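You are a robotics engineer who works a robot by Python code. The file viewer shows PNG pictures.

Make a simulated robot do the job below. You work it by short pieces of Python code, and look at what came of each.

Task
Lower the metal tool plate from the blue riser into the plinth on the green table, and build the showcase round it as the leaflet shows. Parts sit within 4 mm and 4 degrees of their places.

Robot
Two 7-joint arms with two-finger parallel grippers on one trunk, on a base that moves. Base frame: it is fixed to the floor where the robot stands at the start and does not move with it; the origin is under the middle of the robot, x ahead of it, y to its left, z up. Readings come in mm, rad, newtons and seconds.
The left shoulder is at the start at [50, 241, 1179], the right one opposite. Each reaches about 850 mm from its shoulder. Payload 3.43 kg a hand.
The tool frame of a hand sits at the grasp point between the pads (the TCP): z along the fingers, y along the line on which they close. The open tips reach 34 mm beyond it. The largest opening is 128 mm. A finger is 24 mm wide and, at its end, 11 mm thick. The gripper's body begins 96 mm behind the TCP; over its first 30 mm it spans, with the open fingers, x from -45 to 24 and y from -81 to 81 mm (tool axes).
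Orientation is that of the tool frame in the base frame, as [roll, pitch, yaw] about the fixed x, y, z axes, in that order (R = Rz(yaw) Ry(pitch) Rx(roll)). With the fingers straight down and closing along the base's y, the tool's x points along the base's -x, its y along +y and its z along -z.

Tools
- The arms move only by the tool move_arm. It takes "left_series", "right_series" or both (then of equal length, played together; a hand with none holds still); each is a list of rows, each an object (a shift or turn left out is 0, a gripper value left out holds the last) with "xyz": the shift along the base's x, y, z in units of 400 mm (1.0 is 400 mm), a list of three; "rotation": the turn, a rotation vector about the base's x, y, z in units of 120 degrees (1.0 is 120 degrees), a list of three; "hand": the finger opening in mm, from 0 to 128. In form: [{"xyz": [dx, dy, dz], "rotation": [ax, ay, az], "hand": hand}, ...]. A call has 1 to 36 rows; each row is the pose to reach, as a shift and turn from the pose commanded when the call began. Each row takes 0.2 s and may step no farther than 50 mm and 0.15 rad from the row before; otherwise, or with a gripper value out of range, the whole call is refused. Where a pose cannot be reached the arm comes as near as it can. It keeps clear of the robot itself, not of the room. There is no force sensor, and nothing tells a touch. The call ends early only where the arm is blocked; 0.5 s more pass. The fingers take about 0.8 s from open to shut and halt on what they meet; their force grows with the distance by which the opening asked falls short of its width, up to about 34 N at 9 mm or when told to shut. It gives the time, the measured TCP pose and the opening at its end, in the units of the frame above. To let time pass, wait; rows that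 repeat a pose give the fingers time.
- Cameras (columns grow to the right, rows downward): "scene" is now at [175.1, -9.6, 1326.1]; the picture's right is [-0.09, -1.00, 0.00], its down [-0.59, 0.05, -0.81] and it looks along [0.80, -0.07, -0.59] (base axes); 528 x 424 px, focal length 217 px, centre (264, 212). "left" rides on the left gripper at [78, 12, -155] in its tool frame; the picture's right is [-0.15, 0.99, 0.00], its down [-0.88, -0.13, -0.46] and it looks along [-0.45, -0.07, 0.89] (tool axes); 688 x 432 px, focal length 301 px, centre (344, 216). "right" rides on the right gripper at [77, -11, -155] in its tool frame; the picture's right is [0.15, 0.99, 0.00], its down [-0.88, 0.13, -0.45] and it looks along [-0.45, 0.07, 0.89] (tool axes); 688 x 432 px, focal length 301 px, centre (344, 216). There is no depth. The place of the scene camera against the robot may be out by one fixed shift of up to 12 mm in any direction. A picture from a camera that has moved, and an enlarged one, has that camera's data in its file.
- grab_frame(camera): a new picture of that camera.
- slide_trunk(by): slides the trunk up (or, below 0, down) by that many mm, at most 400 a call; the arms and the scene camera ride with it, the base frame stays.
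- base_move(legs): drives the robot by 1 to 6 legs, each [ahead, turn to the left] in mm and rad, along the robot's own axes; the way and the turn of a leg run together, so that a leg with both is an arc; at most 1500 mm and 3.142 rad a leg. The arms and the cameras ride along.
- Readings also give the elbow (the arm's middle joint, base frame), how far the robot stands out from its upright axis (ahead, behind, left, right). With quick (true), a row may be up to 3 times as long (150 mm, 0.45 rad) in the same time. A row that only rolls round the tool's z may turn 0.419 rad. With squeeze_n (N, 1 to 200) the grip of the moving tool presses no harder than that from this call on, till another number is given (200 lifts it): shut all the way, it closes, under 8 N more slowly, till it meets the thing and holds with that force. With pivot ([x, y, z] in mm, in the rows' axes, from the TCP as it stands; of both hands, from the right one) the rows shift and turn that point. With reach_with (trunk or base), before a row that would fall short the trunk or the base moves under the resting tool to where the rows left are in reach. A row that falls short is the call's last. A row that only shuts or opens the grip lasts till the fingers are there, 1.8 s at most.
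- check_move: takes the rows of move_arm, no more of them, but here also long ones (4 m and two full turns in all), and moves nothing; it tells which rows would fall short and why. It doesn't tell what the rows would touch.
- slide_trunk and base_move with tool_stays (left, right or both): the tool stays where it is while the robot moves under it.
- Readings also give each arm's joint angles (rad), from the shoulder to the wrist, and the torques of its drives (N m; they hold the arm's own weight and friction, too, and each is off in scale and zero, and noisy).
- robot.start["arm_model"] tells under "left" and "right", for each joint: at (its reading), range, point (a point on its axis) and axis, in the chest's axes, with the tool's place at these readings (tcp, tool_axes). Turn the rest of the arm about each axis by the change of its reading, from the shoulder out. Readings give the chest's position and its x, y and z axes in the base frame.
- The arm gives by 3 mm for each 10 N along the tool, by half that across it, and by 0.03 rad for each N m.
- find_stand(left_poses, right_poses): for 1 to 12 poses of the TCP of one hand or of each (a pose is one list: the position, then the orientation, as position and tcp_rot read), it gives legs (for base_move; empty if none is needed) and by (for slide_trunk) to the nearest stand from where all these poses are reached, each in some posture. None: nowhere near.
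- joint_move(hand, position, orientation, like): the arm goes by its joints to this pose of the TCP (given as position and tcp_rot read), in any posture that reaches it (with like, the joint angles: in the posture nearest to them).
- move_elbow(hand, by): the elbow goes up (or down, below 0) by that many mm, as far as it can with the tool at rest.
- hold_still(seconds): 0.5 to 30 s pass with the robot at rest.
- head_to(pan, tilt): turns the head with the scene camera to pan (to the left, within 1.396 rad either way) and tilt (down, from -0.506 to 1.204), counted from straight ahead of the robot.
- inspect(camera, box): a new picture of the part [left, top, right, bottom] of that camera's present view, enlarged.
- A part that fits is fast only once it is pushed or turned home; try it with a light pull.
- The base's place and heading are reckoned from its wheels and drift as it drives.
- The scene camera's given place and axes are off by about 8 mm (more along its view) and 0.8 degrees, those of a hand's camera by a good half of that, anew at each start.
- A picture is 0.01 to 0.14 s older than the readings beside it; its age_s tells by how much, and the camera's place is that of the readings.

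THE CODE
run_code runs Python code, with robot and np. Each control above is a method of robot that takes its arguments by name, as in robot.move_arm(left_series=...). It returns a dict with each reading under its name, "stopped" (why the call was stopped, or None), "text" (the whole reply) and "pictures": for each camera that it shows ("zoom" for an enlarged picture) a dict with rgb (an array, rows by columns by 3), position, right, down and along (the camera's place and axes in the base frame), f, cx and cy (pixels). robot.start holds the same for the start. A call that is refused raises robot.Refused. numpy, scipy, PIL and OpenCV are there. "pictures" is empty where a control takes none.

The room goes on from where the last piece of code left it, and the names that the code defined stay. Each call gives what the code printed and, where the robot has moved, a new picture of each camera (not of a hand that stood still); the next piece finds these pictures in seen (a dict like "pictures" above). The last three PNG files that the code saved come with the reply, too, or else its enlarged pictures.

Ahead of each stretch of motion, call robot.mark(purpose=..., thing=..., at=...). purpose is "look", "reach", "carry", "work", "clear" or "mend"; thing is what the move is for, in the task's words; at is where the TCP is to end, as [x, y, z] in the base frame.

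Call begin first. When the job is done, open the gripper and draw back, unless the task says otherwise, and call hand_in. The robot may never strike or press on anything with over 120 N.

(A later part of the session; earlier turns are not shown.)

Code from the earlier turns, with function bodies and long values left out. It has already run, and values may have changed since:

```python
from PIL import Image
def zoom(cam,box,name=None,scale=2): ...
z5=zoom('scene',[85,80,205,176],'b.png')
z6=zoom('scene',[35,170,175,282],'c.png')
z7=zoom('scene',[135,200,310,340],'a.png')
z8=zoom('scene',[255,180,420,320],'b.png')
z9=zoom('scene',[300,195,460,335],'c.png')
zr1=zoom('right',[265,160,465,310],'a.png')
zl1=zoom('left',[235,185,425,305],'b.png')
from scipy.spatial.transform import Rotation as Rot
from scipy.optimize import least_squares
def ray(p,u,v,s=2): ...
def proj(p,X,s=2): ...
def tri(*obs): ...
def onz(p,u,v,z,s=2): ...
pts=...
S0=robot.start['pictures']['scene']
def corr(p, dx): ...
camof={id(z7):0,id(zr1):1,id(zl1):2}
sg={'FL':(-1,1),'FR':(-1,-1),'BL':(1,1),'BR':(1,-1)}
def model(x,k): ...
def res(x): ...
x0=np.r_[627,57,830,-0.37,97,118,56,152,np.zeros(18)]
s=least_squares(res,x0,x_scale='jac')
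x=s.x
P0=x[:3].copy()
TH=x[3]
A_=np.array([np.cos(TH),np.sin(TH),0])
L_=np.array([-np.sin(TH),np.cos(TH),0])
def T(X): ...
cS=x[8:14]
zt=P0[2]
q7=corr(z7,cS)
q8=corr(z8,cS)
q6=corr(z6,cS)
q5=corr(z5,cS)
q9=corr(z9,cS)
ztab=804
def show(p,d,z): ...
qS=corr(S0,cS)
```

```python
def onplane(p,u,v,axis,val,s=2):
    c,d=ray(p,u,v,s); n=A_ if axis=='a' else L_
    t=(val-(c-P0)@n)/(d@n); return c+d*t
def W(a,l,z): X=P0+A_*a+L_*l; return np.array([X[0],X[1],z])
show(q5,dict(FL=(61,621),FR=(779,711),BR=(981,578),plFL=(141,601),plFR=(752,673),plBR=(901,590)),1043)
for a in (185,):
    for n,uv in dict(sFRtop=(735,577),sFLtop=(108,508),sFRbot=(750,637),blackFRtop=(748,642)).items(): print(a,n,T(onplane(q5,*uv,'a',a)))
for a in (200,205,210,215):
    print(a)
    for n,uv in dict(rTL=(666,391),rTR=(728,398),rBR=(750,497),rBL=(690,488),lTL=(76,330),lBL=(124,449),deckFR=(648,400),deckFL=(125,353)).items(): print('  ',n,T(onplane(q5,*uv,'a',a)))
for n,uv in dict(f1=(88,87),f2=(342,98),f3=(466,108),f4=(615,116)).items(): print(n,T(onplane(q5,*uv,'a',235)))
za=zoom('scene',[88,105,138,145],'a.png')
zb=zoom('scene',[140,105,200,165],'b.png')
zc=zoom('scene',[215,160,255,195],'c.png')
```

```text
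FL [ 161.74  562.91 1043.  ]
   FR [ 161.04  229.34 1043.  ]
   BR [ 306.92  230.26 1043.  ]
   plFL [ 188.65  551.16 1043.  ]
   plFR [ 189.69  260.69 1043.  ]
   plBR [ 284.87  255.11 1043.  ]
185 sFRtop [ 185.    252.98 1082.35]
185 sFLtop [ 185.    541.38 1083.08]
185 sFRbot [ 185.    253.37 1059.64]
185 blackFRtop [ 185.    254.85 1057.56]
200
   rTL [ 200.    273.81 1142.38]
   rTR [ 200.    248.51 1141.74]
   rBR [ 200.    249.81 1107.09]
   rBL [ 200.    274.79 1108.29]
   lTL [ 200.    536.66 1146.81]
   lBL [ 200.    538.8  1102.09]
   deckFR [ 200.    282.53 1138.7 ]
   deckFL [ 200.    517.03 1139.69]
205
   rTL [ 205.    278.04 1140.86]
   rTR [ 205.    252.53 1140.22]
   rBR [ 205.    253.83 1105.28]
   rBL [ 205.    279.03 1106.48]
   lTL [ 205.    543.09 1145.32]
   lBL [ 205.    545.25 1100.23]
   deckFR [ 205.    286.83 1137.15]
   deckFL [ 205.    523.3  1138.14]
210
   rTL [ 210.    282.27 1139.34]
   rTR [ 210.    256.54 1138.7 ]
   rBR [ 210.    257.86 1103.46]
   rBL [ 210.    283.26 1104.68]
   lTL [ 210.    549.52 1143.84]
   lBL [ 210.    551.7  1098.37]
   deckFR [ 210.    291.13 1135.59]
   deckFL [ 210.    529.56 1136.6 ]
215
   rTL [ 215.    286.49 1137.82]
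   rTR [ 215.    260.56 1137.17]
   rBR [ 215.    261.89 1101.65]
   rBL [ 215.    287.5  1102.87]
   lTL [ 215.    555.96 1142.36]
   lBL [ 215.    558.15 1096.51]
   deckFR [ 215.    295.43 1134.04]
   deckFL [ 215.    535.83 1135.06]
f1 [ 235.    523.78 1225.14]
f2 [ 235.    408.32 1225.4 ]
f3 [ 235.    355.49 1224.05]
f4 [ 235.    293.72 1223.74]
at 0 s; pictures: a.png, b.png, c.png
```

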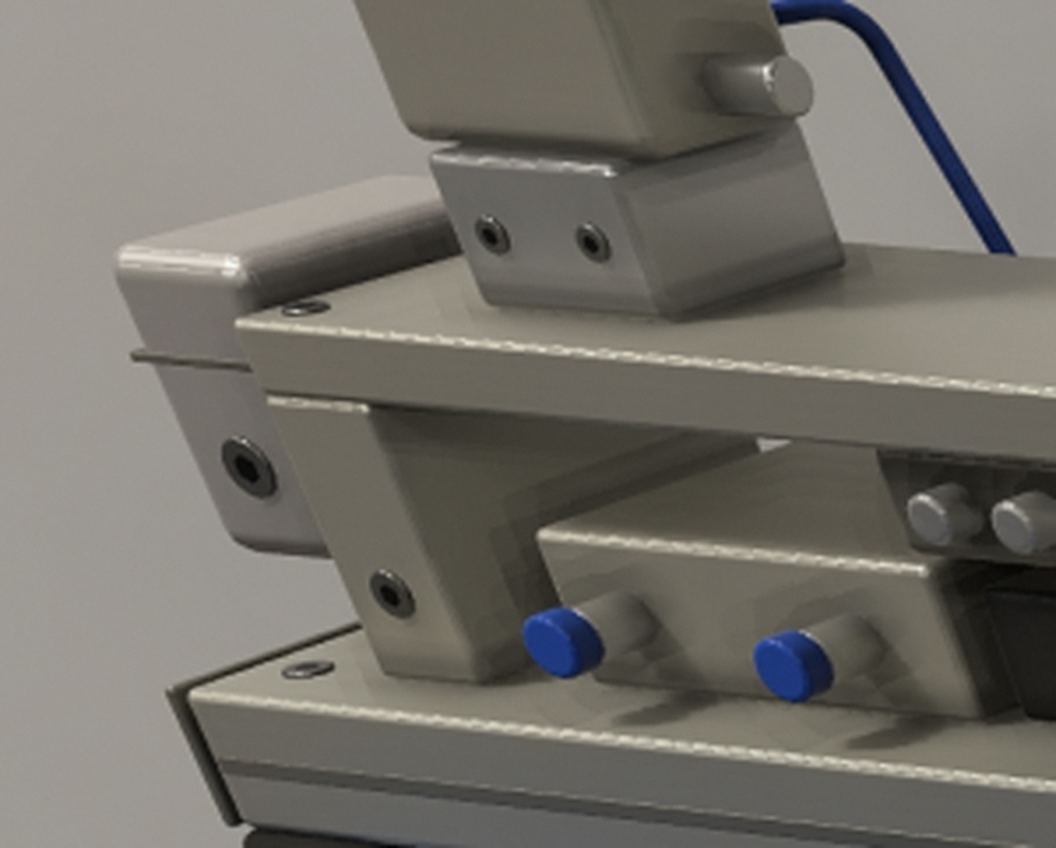

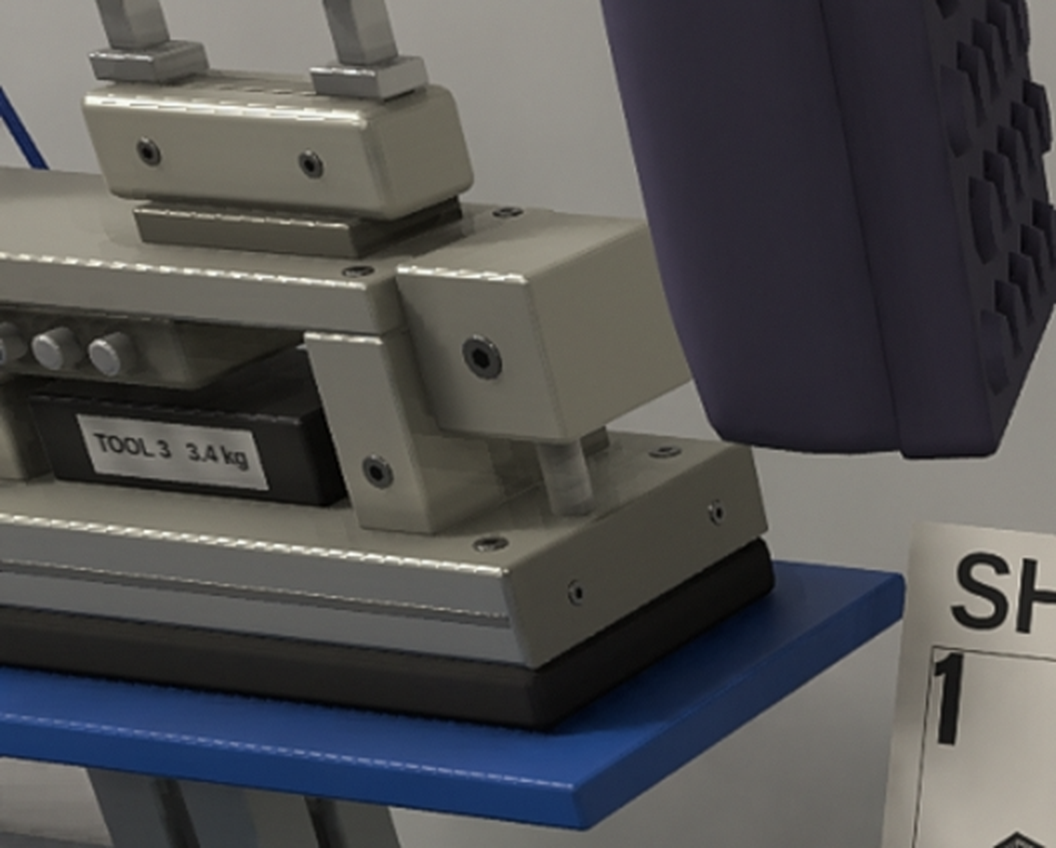

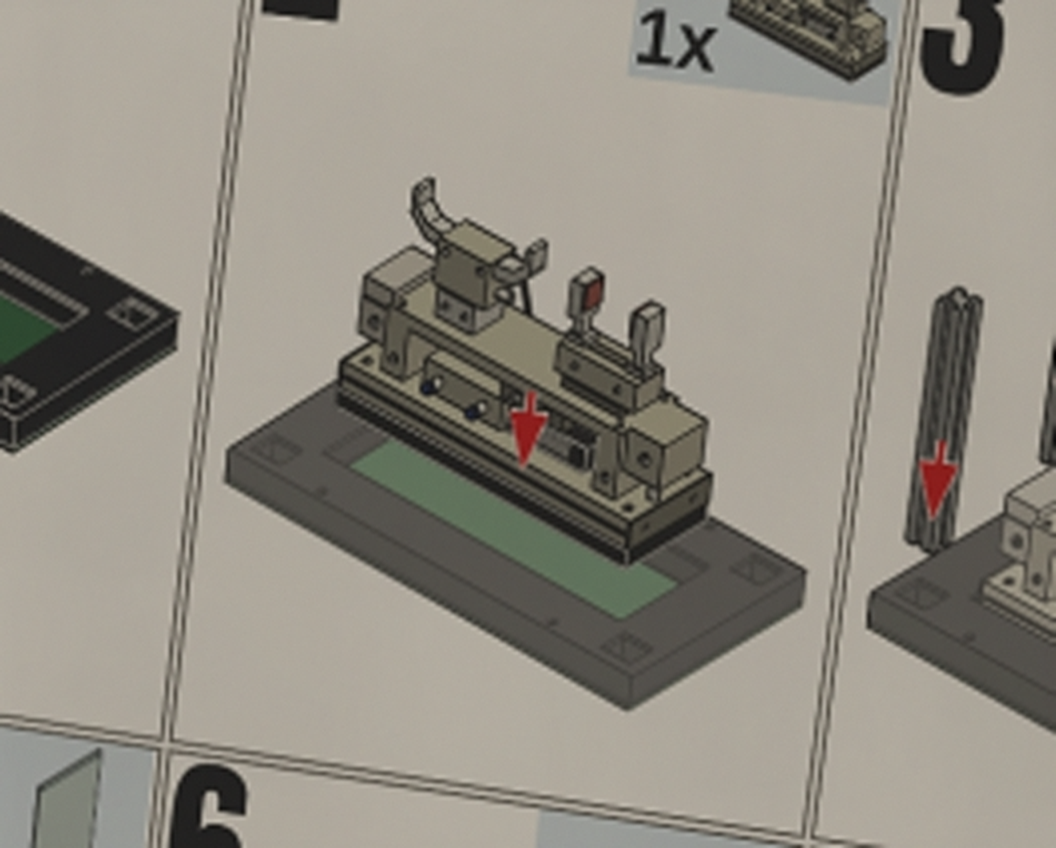

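```python
R0=robot.start['pictures']['right'];L0=robot.start['pictures']['left']
print('wheels',tri((R0,326,36,1),(L0,247,71,1)),tri((R0,413,50,1),(L0,326,60,1)))
print('leg foot',onz(R0,268,88,0,1),T(onz(R0,268,88,0,1)),T(onz(L0,237,125,0,1)))
print('scene legs',T(onz(qS,142,350,0,1)),T(onz(qS,146,317,0,1)),T(onz(qS,346,424,0,1)),T(onz(qS,80,295,0,1)))
zb=zoom('left',[0,0,380,160],'a.png')
zc=zoom('right',[280,0,688,130],'b.png')
def pose(X,xdir,zdir=(0,0,-1)):
    z=np.array(zdir,float);z/=np.linalg.norm(z);x=np.array(xdir,float);x-=z*(x@z);x/=np.linalg.norm(x)
    R=np.stack([x,np.cross(z,x),z],1);return np.array(X,float),R
def p6(P): return [float(v) for v in np.r_[P[0],Rot.from_matrix(P[1]).as_euler('xyz')]]
print(T([0,0,0]))
lp=[p6(pose(W(235,531,1140),L_)),p6(pose(W(235,531,1190),L_)),p6(pose(W(0,133,900),L_))]
rp=[p6(pose(W(235,264,1140),-L_)),p6(pose(W(235,264,1190),-L_)),p6(pose(W(0,-133,900),-L_))]
print(robot.find_stand(left_poses=lp,right_poses=rp)['text'])
print(robot.find_stand(left_poses=lp[:2],right_poses=rp[:2])['text'])
```

```text
wheels (array([ 161.7 , -125.15,  469.45]), array([2.37, 2.37])) (array([165.23, 125.07, 506.65]), array([0.7, 0.7]))
leg foot [ 375.79 -388.27    0.  ] [ -65.93 -507.59    0.  ] [ -71.03 -500.29    0.  ]
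scene legs [-84.23 558.27   0.  ] [ 78.32 665.5    0.  ] [ -88.79 -519.41    0.  ] [  85.37 1201.27    0.  ]
[-558.64 -285.78    0.  ]
legs: None
by: None
legs: [[0.0, 0.785], [636.4, 0.0], [0.0, -1.047]]
by: 0.0
at 0 s; pictures: scene, a.png, b.png
```

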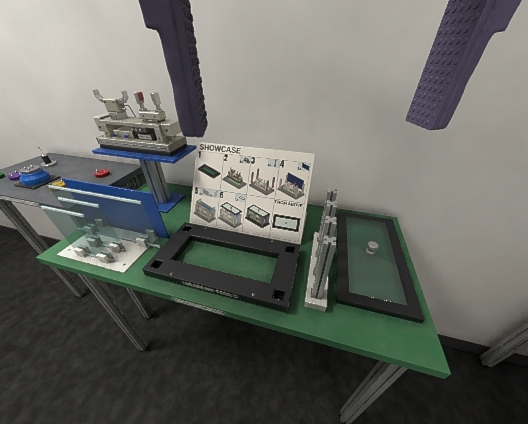

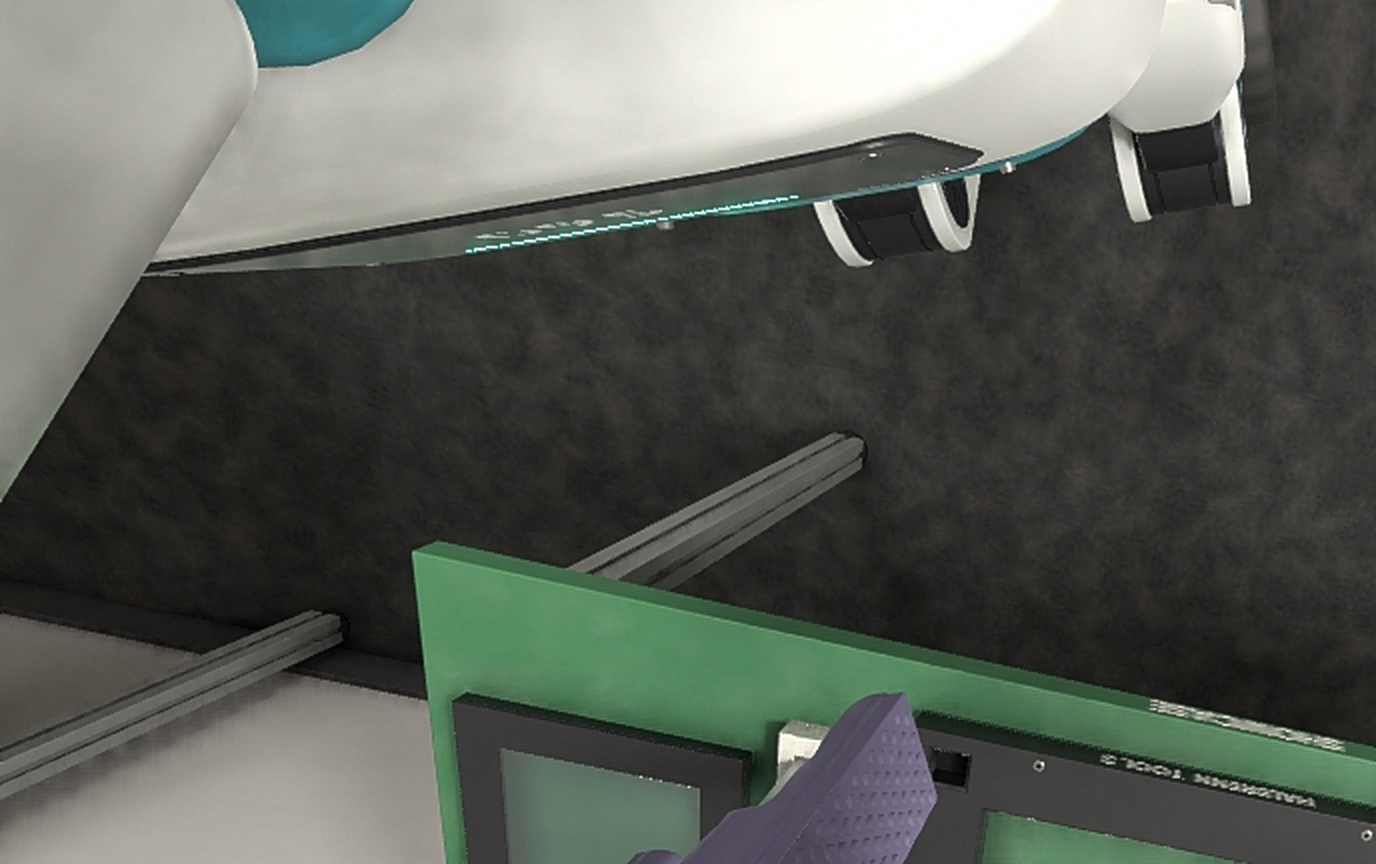

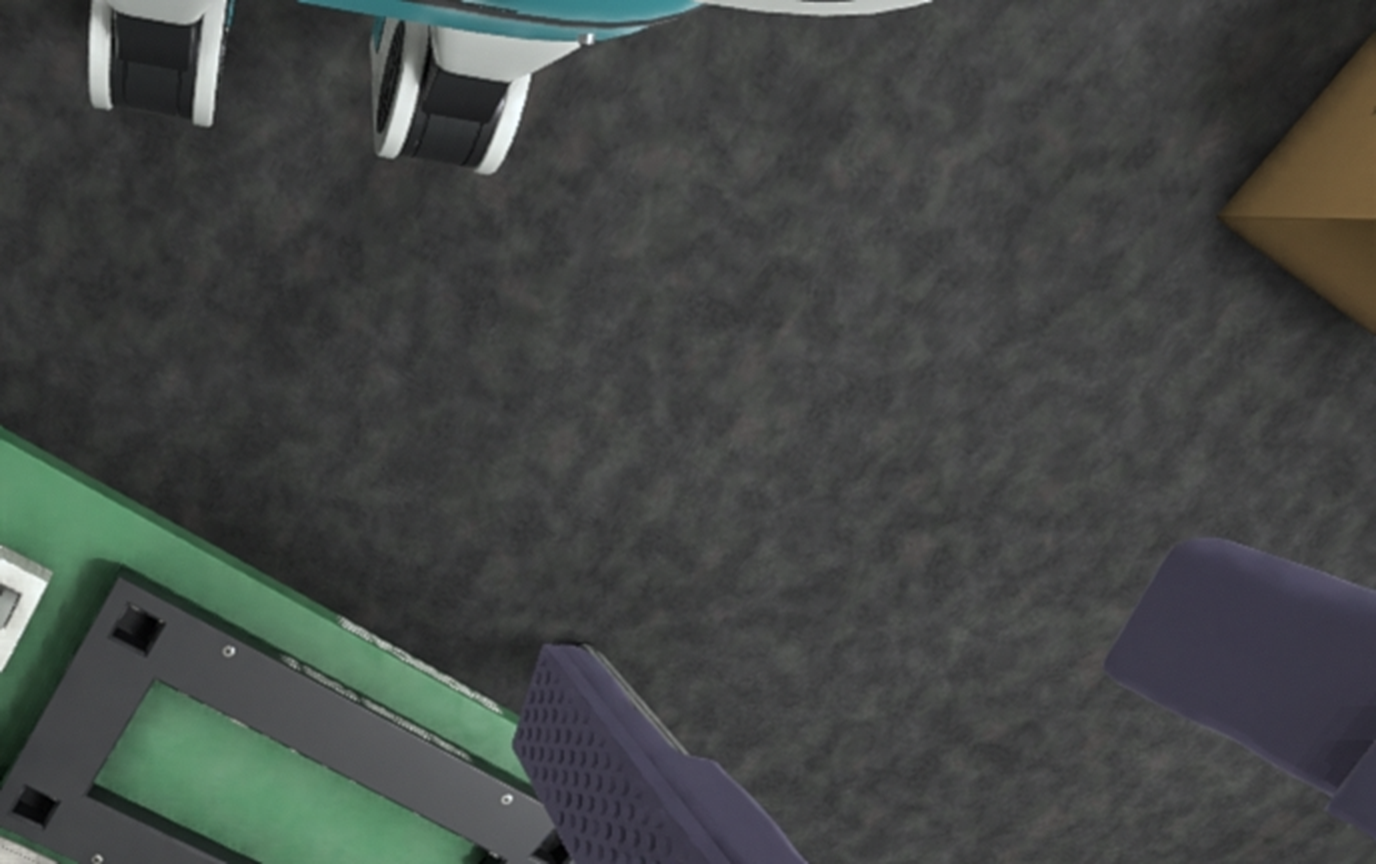

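```python
AM=robot.start['arm_model']
def fk(h,q,full=False):
    m=AM[h];R=np.eye(3);t=np.zeros(3);P=[]
    for i in range(7):
        p=np.array(m['point'][i]);ax=np.array(m['axis'][i]);ax=ax/np.linalg.norm(ax)
        P.append(R@p+t)
        Ri=Rot.from_rotvec(ax*(q[i]-m['at'][i])).as_matrix()
        t=R@(p-Ri@p)+t;R=R@Ri
    X=R@np.array(m['tcp'])+t;Rt=R@np.array(m['tool_axes']).T
    return (X,Rt,np.array(P)) if full else (X,Rt)
ST=dict(robot.start)
def upd(r):
    for k,v in r.items():
        if k not in('pictures','text'): ST[k]=v
    return r
def cur(h): return np.array(ST[h+'_position'],float),Rot.from_euler('xyz',ST[h+'_tcp_rot']).as_matrix()
def row(P0_,P,hand=None):
    r={'xyz':[float(v) for v in (P[0]-P0_[0])/400],'rotation':[float(v) for v in Rot.from_matrix(P[1]@P0_[1].T).as_rotvec()/np.radians(120)]}
    if hand is not None:r['hand']=float(hand)
    return r
Z=np.array([0,0,1.])
def Rz(t): return Rot.from_rotvec([0,0,t]).as_matrix()
def as_if(P,stand,dz=0):
    # pose P seen from stand (a,l,heading rel. table), given in the present robot frame
    o=W(stand[0],stand[1],0);R=Rz(-(TH+stand[2]))
    bx,by,bh=ST['robot x, y, heading'];R=Rz(bh)@R
    return R@(P[0]-o)+np.array([bx,by,-dz]),R@P[1]
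def tilt_pose(X,out,tilt):
    return pose(X,out,-Z*np.cos(tilt)-out*np.sin(tilt))
def test(stand,Ls,Rs,dz=0):
    kw={}
    if Ls: kw['left_series']=[row(cur('left'),as_if(P,stand,dz)) for P in Ls]
    if Rs: kw['right_series']=[row(cur('right'),as_if(P,stand,dz)) for P in Rs]
    try: return robot.check_move(**kw)['text']
    except robot.Refused as e: return 'REFUSED '+str(e)
def plate_path(tl):
    cs=[(130,398,1300),(235,398,1250),(235,398,1138),(235,398,1165),(60,398,1165),(0,200,1165),(0,0,1120),(0,0,899)]
    return [tilt_pose(W(a,l+134,z),L_,tl) for a,l,z in cs],[tilt_pose(W(a,l-134,z),-L_,tl) for a,l,z in cs]
for stand in [(-330,300,0),(-330,250,0),(-360,330,0)]:
    for tl in (10,):
        print(stand,tl,test(stand,*plate_path(np.radians(tl)),dz=45))
```

```text
(-330, 300, 0) 10 left hand would fall short: row 1, 2, 3, 4, 5, 6, 7, 8 (row 1: joint 6, 7 at its end (1 is at the shoulder); short by 103.0 mm and 0.698 rad; another posture of the arm reaches the last pose; with reach_with the robot looks for a place from which the rows are in reach)
right hand would fall short: row 1, 2, 3, 4, 5, 6, 7, 8 (row 1: joint 6, 7 at its end (1 is at the shoulder); short by 50.0 mm and 0.454 rad; another posture of the arm reaches the last pose; with reach_with the robot looks for a place from which the rows are in reach)
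(-330, 250, 0) 10 left hand would fall short: row 1, 2, 3, 4, 5, 6, 7, 8 (row 1: joint 6, 7 at its end (1 is at the shoulder); short by 122.0 mm and 0.75 rad; another posture of the arm reaches the last pose; with reach_with the robot looks for a place from which the rows are in reach)
right hand would fall short: row 1, 2, 3, 4, 5, 6, 7, 8 (row 1: joint 6, 7 at its end (1 is at the shoulder); short by 51.0 mm and 0.419 rad; another posture of the arm reaches the last pose; with reach_with the robot looks for a place from which the rows are in reach)
(-360, 330, 0) 10 left hand would fall short: row 1, 2, 3, 4, 5, 6, 7, 8 (row 1: joint 6, 7 at its end (1 is at the shoulder); short by 112.0 mm and 0.681 rad; another posture of the arm reaches the last pose; with reach_with the robot looks for a place from which the rows are in reach)
right hand would fall short: row 1, 2, 3, 4, 5, 6, 7, 8 (row 1: joint 6, 7 at its end (1 is at the shoulder); short by 68.0 mm and 0.541 rad; another posture of the arm reaches the last pose; with reach_with the robot looks for a place from which the rows are in reach)
at 0 s; pictures: scene
```

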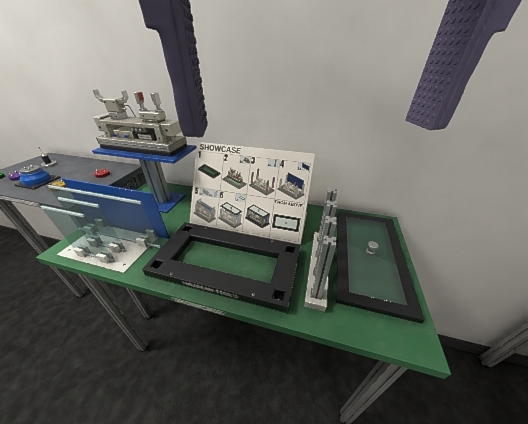

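```python
def tilt_in(X,out,tilt):
    return pose(X,-out,-Z*np.cos(tilt)-out*np.sin(tilt))
def plate_path(tl):
    cs=[(60,398,1290),(235,398,1220),(235,398,1138),(235,398,1165),(60,398,1165),(0,200,1165),(0,0,1120),(0,0,899)]
    return [tilt_in(W(a,l+134,z),L_,tl) for a,l,z in cs],[tilt_in(W(a,l-134,z),-L_,tl) for a,l,z in cs]
for stand in [(-330,300,0),(-330,250,0),(-360,330,0),(-300,250,0)]:
    for tl in (10,20):
        print(stand,tl,test(stand,*plate_path(np.radians(tl)),dz=45))
def ik(h,X,Rt,q0,w=0.0,qref=None):
    lo,hi=np.array(AM[h]['range']).T
    def f(q):
        Y,R=fk(h,q)
        return np.r_[Y-X,300*Rot.from_matrix(R@Rt.T).as_rotvec(),w*(q-(q0 if qref is None else qref))]
    s=least_squares(f,np.clip(q0,lo+1e-3,hi-1e-3),bounds=(lo,hi))
    return s.x,np.linalg.norm(s.fun[:6])
def chest_pose(P,stand,zc):
    o=W(stand[0],stand[1],zc);R=Rz(-(TH+stand[2]));return R@(P[0]-o),R@P[1]
for stand in [(-330,280,0)]:
    Ls,Rs=plate_path(np.radians(15))
    for h,Ps in (('left',Ls),('right',Rs)):
        q=np.array(AM[h]['at'])
        for P in Ps:
            q,e=ik(h,*chest_pose(P,stand,1225),q,w=2.)
            print(h,T(P[0]),q,round(e,1),fk(h,q,True)[2][3])
```

```text
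(-330, 300, 0) 10 every row is in reach
(-330, 300, 0) 20 every row is in reach
(-330, 250, 0) 10 every row is in reach
(-330, 250, 0) 20 every row is in reach
(-360, 330, 0) 10 left hand would fall short: row 7 (row 7: the arm would meet the robot's body; short by 27.0 mm and 0.0 rad; another posture of the arm reaches the last pose; with reach_with the robot looks for a place from which the rows are in reach)
(-360, 330, 0) 20 every row is in reach
(-300, 250, 0) 10 every row is in reach
(-300, 250, 0) 20 left hand would fall short: row 8 (row 8: the arm would meet the robot's body; short by 31.0 mm and 0.0 rad; another posture of the arm reaches the last pose; with reach_with the robot looks for a place from which the rows are in reach)
left [  60.  532. 1290.] [ 2.92  0.69 -2.57  1.6  -0.47  1.59 -1.1 ] 0.0 [119.44 430.84 235.96]
left [ 235.  532. 1220.] [ 2.34  0.41 -2.51  0.91 -0.45  1.59 -1.38] 0.0 [269.23 354.52 188.61]
left [ 235.  532. 1138.] [ 2.29  0.48 -2.54  1.11 -0.5   1.36 -1.36] 0.0 [272.32 374.39 171.2 ]
left [ 235.  532. 1165.] [ 2.31  0.46 -2.53  1.06 -0.48  1.43 -1.37] 0.0 [269.91 369.33 178.04]
left [  60.  532. 1165.] [ 2.78  0.89 -2.57  1.91 -0.71  1.32 -0.99] 0.0 [137.16 474.54 185.5 ]
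left [  -0.  334. 1165.] [ 2.74  0.43 -2.28  2.05 -0.47  0.98 -0.6 ] 0.0 [175.55 355.96 259.89]
left [  -0.  134. 1120.] [ 2.55 -0.17 -2.1   1.63 -0.36  0.85 -0.41] 0.0 [227.78 170.19 244.67]
left [ -0. 134. 899.] [ 2.11 -0.4  -2.36  1.66 -0.8   0.4  -0.14] 0.1 [297.65 106.99 131.08]
right [  60.  264. 1290.] [ 2.5   0.34 -1.88  1.48 -0.6   1.49 -0.51] 0.0 [ 234.44 -327.7   234.53]
right [ 235.  264. 1220.] [ 2.13  0.04 -1.98  0.73 -0.72  1.6  -0.92] 0.1 [ 318.21 -235.73  156.65]
right [ 235.  264. 1138.] [ 2.05  0.13 -2.03  0.97 -0.77  1.38 -0.87] 0.0 [ 328.86 -263.13  135.14]
right [ 235.  264. 1165.] [ 2.08  0.11 -2.01  0.91 -0.75  1.45 -0.88] 0.0 [ 325.12 -256.76  143.43]
right [  60.  264. 1165.] [ 2.38  0.4  -1.99  1.79 -0.74  1.16 -0.44] 0.0 [ 257.95 -344.48  206.39]
right [  -0.   66. 1165.] [ 2.56  1.09 -2.09  2.14 -0.87  1.46 -0.61] 0.0 [ 145.48 -508.72  125.78]
right [  -0. -134. 1120.] [ 2.53  1.59 -2.1   1.91 -1.18  1.87 -1.13] 0.0 [  64.92 -551.48    3.37]
right [  -0. -134.  899.] [ 2.22  1.65 -2.51  1.94 -1.46  1.24 -1.31] 0.0 [  49.6  -551.17  -20.56]
at 0 s; pictures: scene
```

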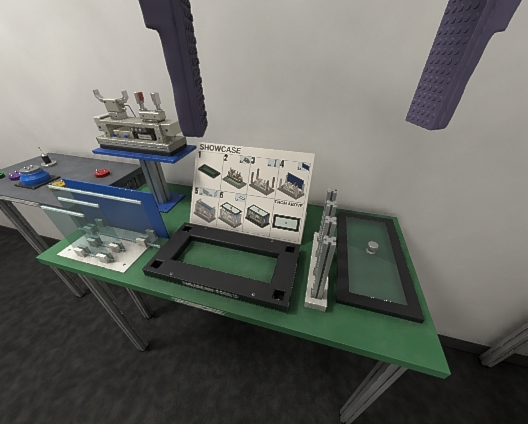

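```python
fr1=zoom('right',[190,150,305,222]);fr2=zoom('right',[410,175,525,247])
fl1=zoom('left',[195,180,310,252]);fl2=zoom('left',[410,155,525,227])
def sheet(ps,name,scale=1,cols=2):
    ims=[np.array(Image.fromarray(p['rgb'] if isinstance(p,dict) else p).resize(None or ((p['rgb'] if isinstance(p,dict) else p).shape[1]*scale,(p['rgb'] if isinstance(p,dict) else p).shape[0]*scale),Image.LANCZOS)) for p in ps]
    h=max(i.shape[0] for i in ims);w=max(i.shape[1] for i in ims);rows=-(-len(ims)//cols)
    o=np.zeros((h*rows,w*cols,3),np.uint8)
    for k,i in enumerate(ims):o[k//cols*h:k//cols*h+i.shape[0],k%cols*w:k%cols*w+i.shape[1]]=i
    Image.fromarray(o).save(name)
def gam(p,g=0.6): return (255*(p['rgb']/255.)**g).astype(np.uint8)
sheet([gam(p) for p in (fr1,fr2,fl1,fl2)],'a.png')
for h,ps in (('right',(fr1,fr2)),('left',(fl1,fl2))):
    X,R=cur(h)
    for p,sy in zip(ps,(-1,1)):
        print(h,sy,p['f'],[proj(p,X+R@np.array([x,sy*64,34]),1) for x in (12,0,-12)])
print('box',T(onz(R0,643,62,300,1)),T(onz(R0,643,62,0,1)))
```

```text
right -1 1801.5 [array([366.89,  63.23]), array([366.13, 166.72]), array([365.41, 264.8 ])]
right 1 1801.5 [array([190.04,  74.4 ]), array([159.94, 169.65]), array([131.36, 260.11])]
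left -1 1801.5 [array([301.4 ,  58.29]), array([332.03, 154.05]), array([361.11, 244.94])]
left 1 1801.5 [array([167.72,  46.67]), array([168.24, 151.  ]), array([168.73, 249.79])]
box [-850.07  641.62  300.  ] [-983.14  872.3     0.  ]
at 0 s; pictures: a.png
```

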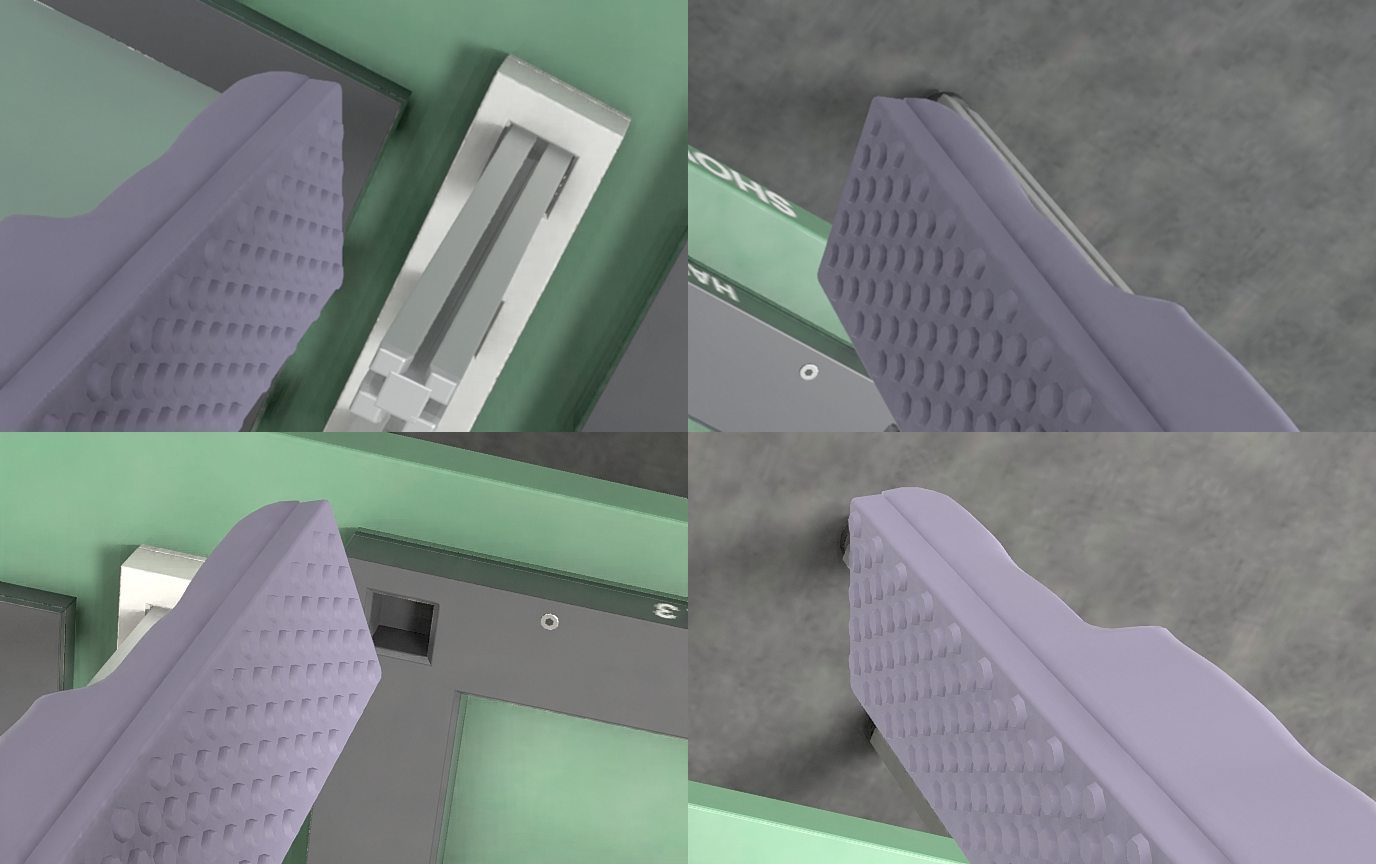

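```python
FING=[('right',fr1,-1,[(341,84),(343,283)],dict(ST)),('right',fr2,1,[(187,97),(129,277)],dict(ST)),
      ('left',fl1,-1,[(329,68),(382,244)],dict(ST)),('left',fl2,1,[(163,66),(163,256)],dict(ST))]
ST0=dict(ST)
def drive_sim(p,legs):
    x,y,h=p
    for d,t in legs:
        if abs(t)<1e-9: x+=d*np.cos(h);y+=d*np.sin(h)
        else:
            r=d/t;x+=r*(np.sin(h+t)-np.sin(h));y+=r*(np.cos(h)-np.cos(h+t));h+=t
    return np.array([x,y,h])
b=ST['robot x, y, heading'];tg=W(-358,330,0)
t1=TH+np.radians(88)-b[2];t2=-np.radians(88)
f=lambda v:drive_sim(b,[(v[0],t1),(v[1],0),(190,t2)])[:2]-tg[:2]
v=least_squares(f,[100,300]).x
legs=[[float(v[0]),float(t1)],[float(v[1]),0.],[190.,float(t2)]];print(legs)
robot.mark(purpose='reach',thing='metal tool plate',at=[float(c) for c in W(235,264,1140)])
r=upd(robot.slide_trunk(by=45));print(r['stopped'])
r=upd(robot.base_move(legs=legs));print(r['text'])
print(T(np.r_[ST['robot x, y, heading'][:2],0]),ST['robot x, y, heading'][2]-TH)
```

```text
[[114.11061639422124, 1.1541598286156927], [412.3865151147948, 0.0], [190.0, -1.53588974175501]]
None
clock: 10.2
left_position: [716.1, 571.9, 1401.5]
left_tcp_rot: [-3.141, 0.0, 2.758]
left_gripper_width: 127.8
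left_joint angles: [2.951, 0.538, -1.97, 1.524, -0.422, 2.014, -2.129]
left_joint torques: [7.26, -1.24, 1.92, -3.08, -0.05, -0.03, 0.03]
left_elbow: [664.0, 830.8, 1490.7]
right_position: [674.9, 351.1, 1366.8]
right_tcp_rot: [3.141, -0.002, 2.758]
right_gripper_width: 128.1
right_joint angles: [2.468, 0.293, -1.438, 1.401, -0.707, 2.012, -1.765]
right_joint torques: [8.88, 1.09, 3.78, -3.33, -0.01, -0.02, 0.03]
right_elbow: [519.1, 137.2, 1460.9]
trunk travel left (down, up): [-394.0, 7.0]
robot x, y, heading: [418.1, 514.1, -0.383]
stands out: [345.0, 280.0, 456.0, 376.0]
chest position: [417.5, 513.8, 1222.2]
chest axes: [[0.9274, -0.3742, -0.0001], [0.3742, 0.9274, 0.0003], [0.0, -0.0003, 1.0]]
head pan, tilt: [-0.093, 0.632]
[-360.26  346.48    0.  ] -0.0042700868606826425
at 10 s; pictures: scene, right, left
```

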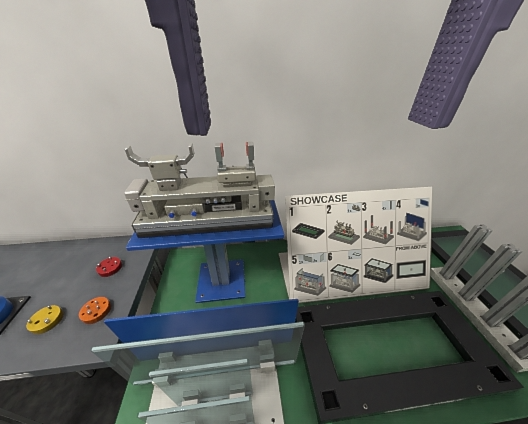

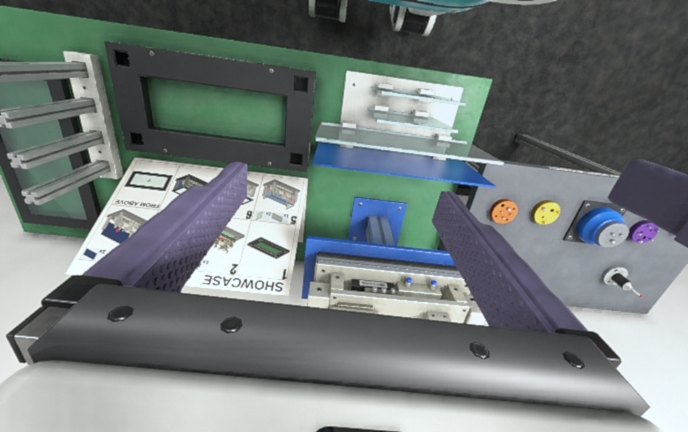

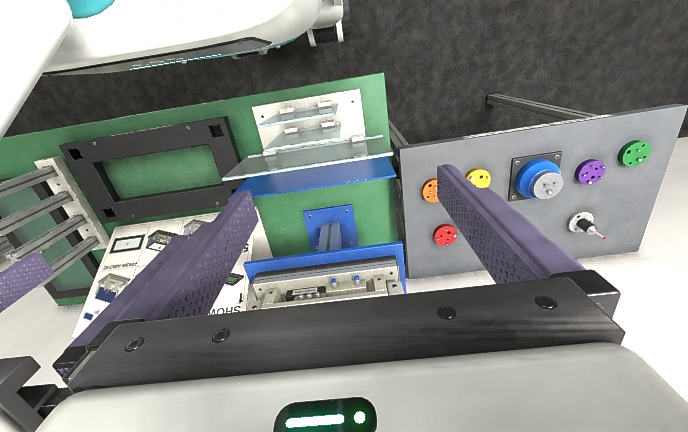

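```python
ST1=dict(ST);SEEN1=dict(seen)
s1a=zoom('scene',[115,130,295,262],'a.png')
r1a=zoom('right',[295,190,485,325],'b.png')
l1a=zoom('left',[235,195,415,315],'c.png')
```

```text
at 10 s; pictures: a.png, b.png, c.png
```

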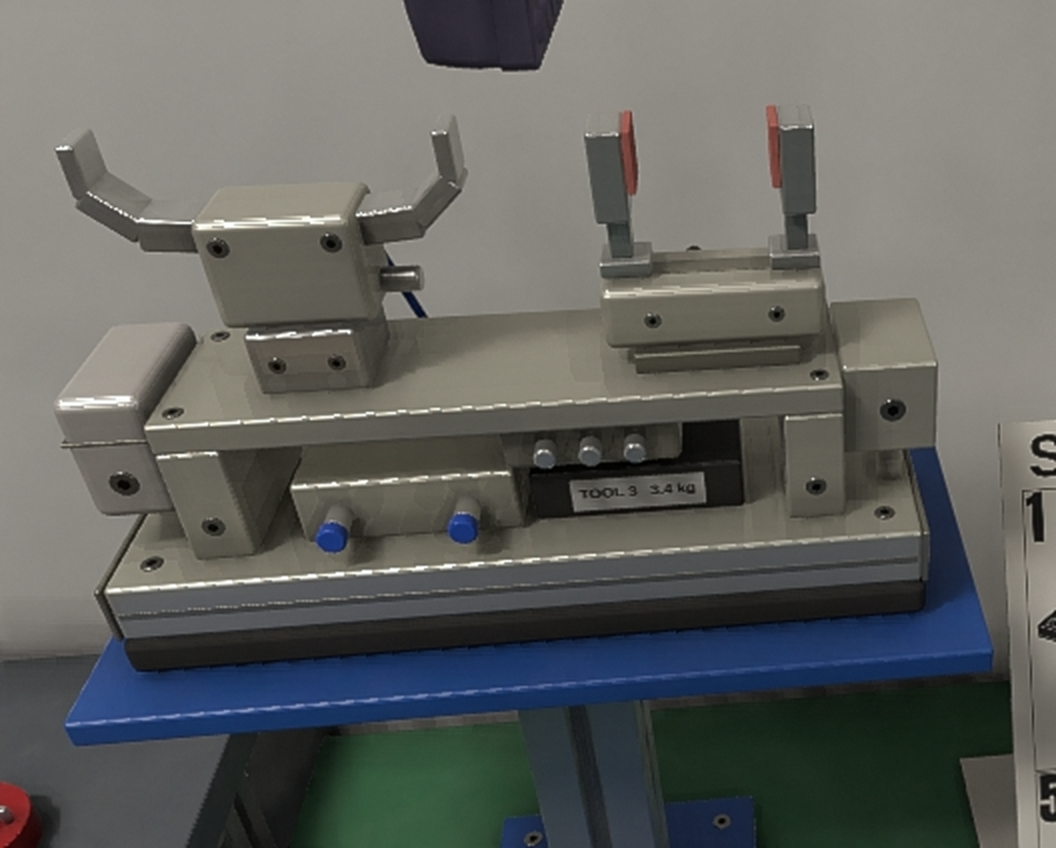

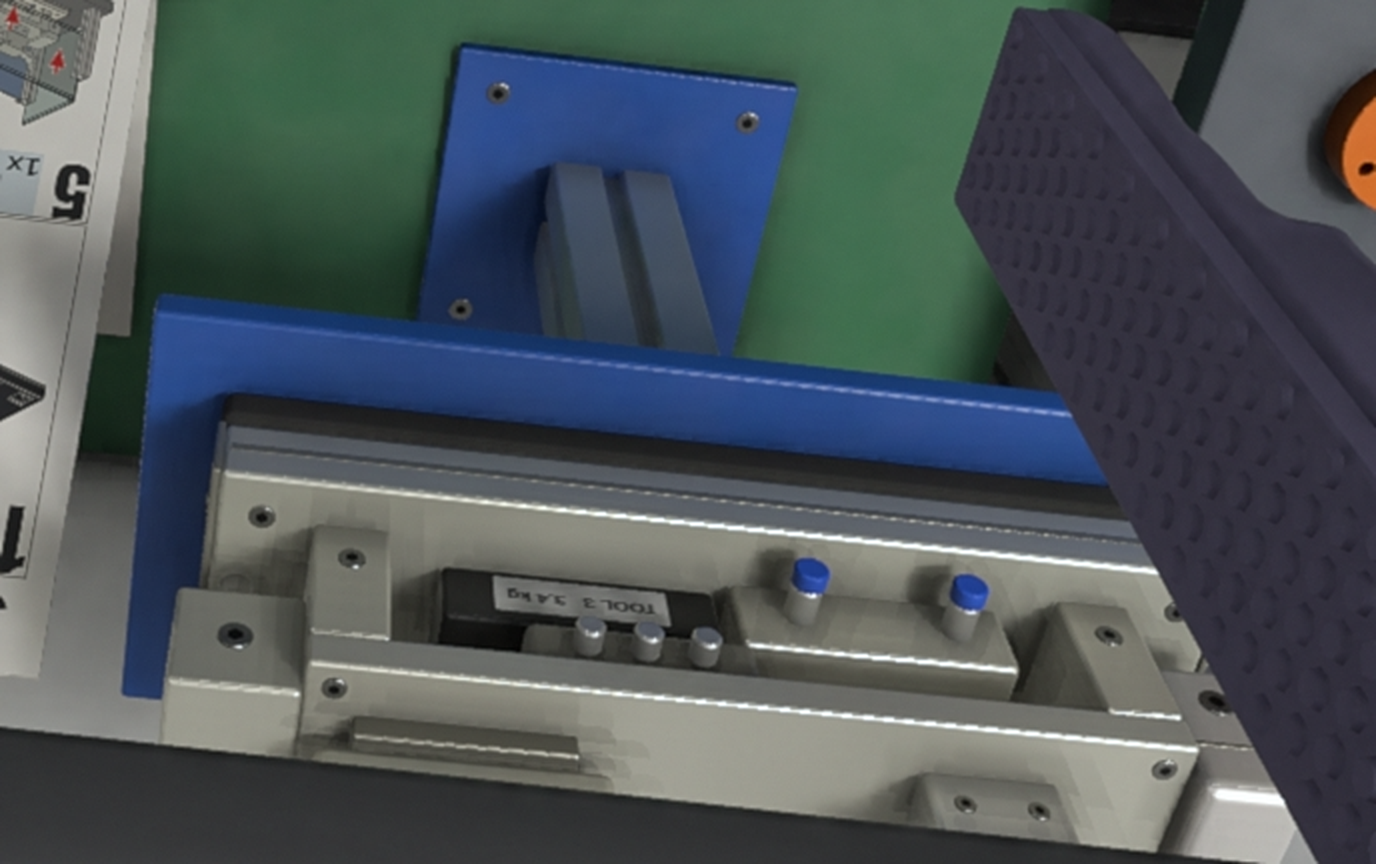

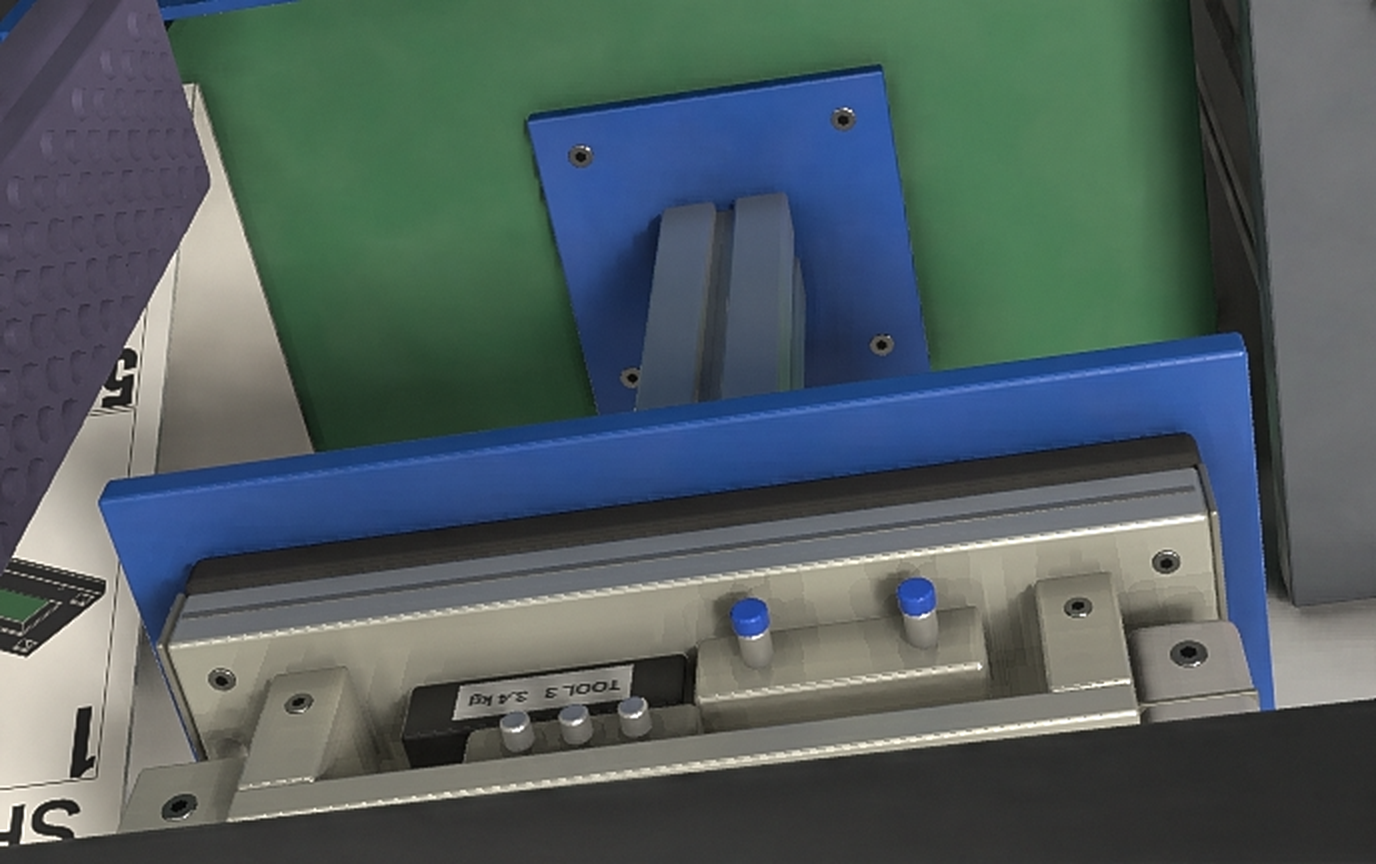

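```python
s1b=zoom('scene',[290,232,528,424],'a.png')
r1b=zoom('right',[95,35,325,180],'b.png')
l1b=zoom('left',[55,105,255,230],'c.png')
```

```text
at 10 s; pictures: a.png, b.png, c.png
```

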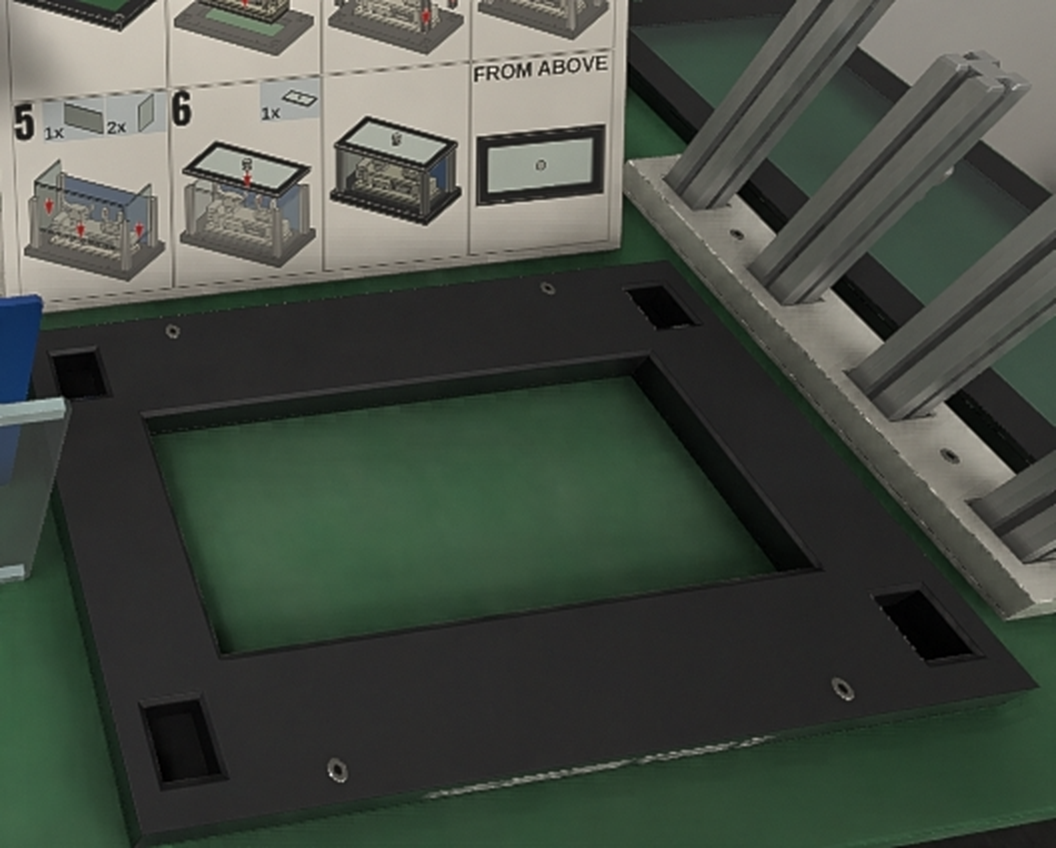

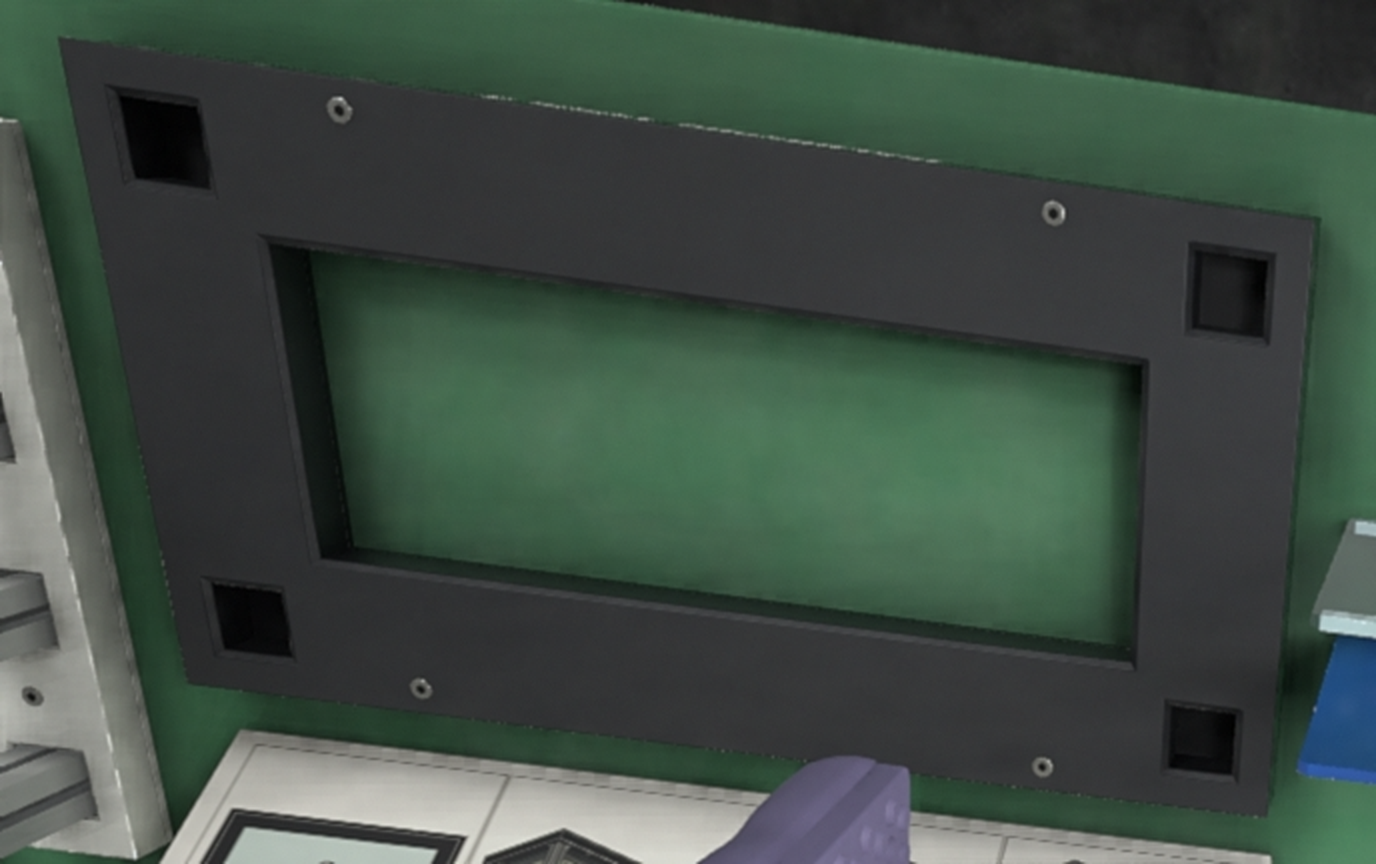

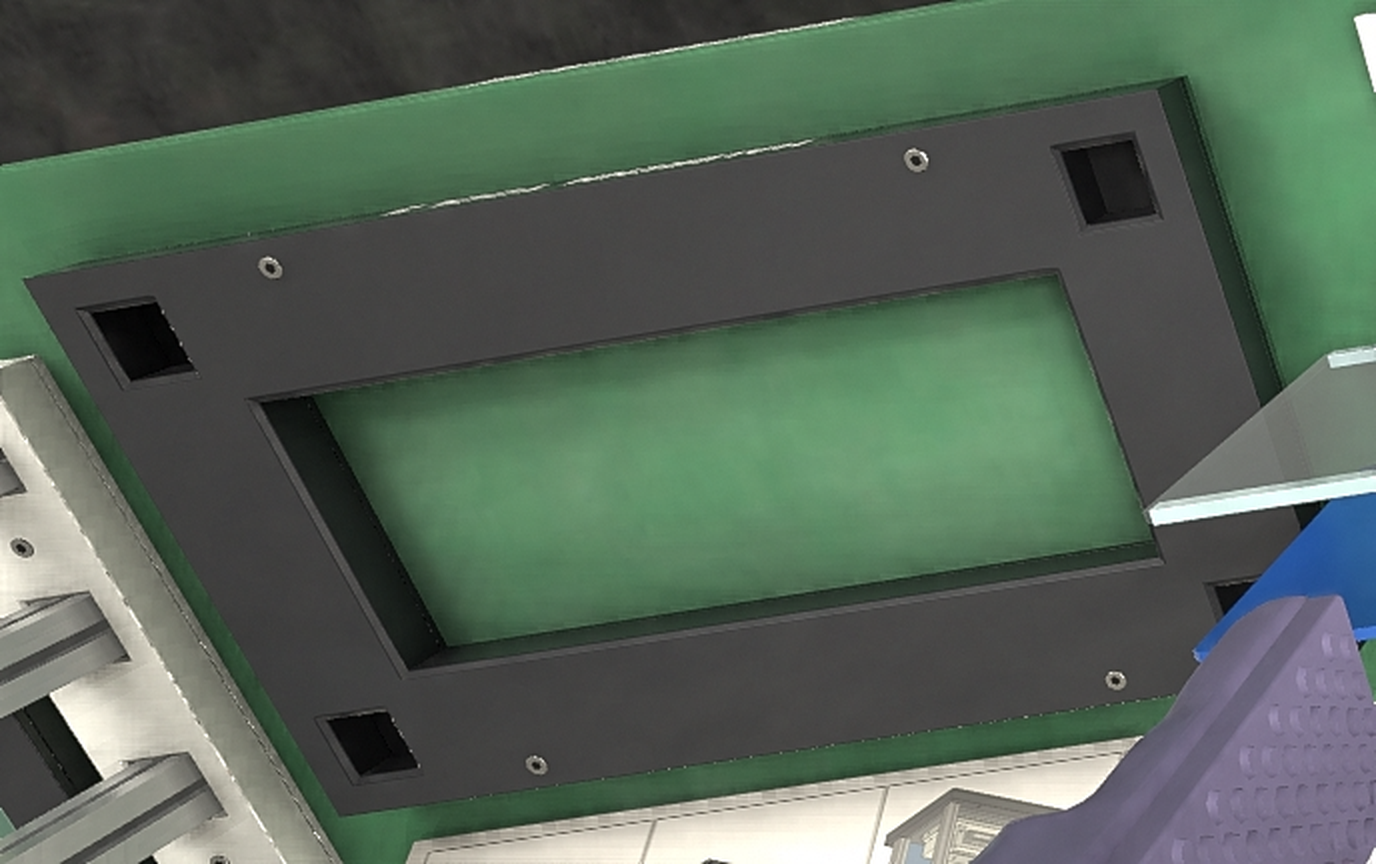

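```python
s1c=zoom('scene',[85,240,315,424],'a.png')
r1c=zoom('right',[305,60,510,195],'b.png')
l1c=zoom('left',[210,80,410,205],'c.png')
```

```text
at 10 s; pictures: a.png, b.png, c.png
```

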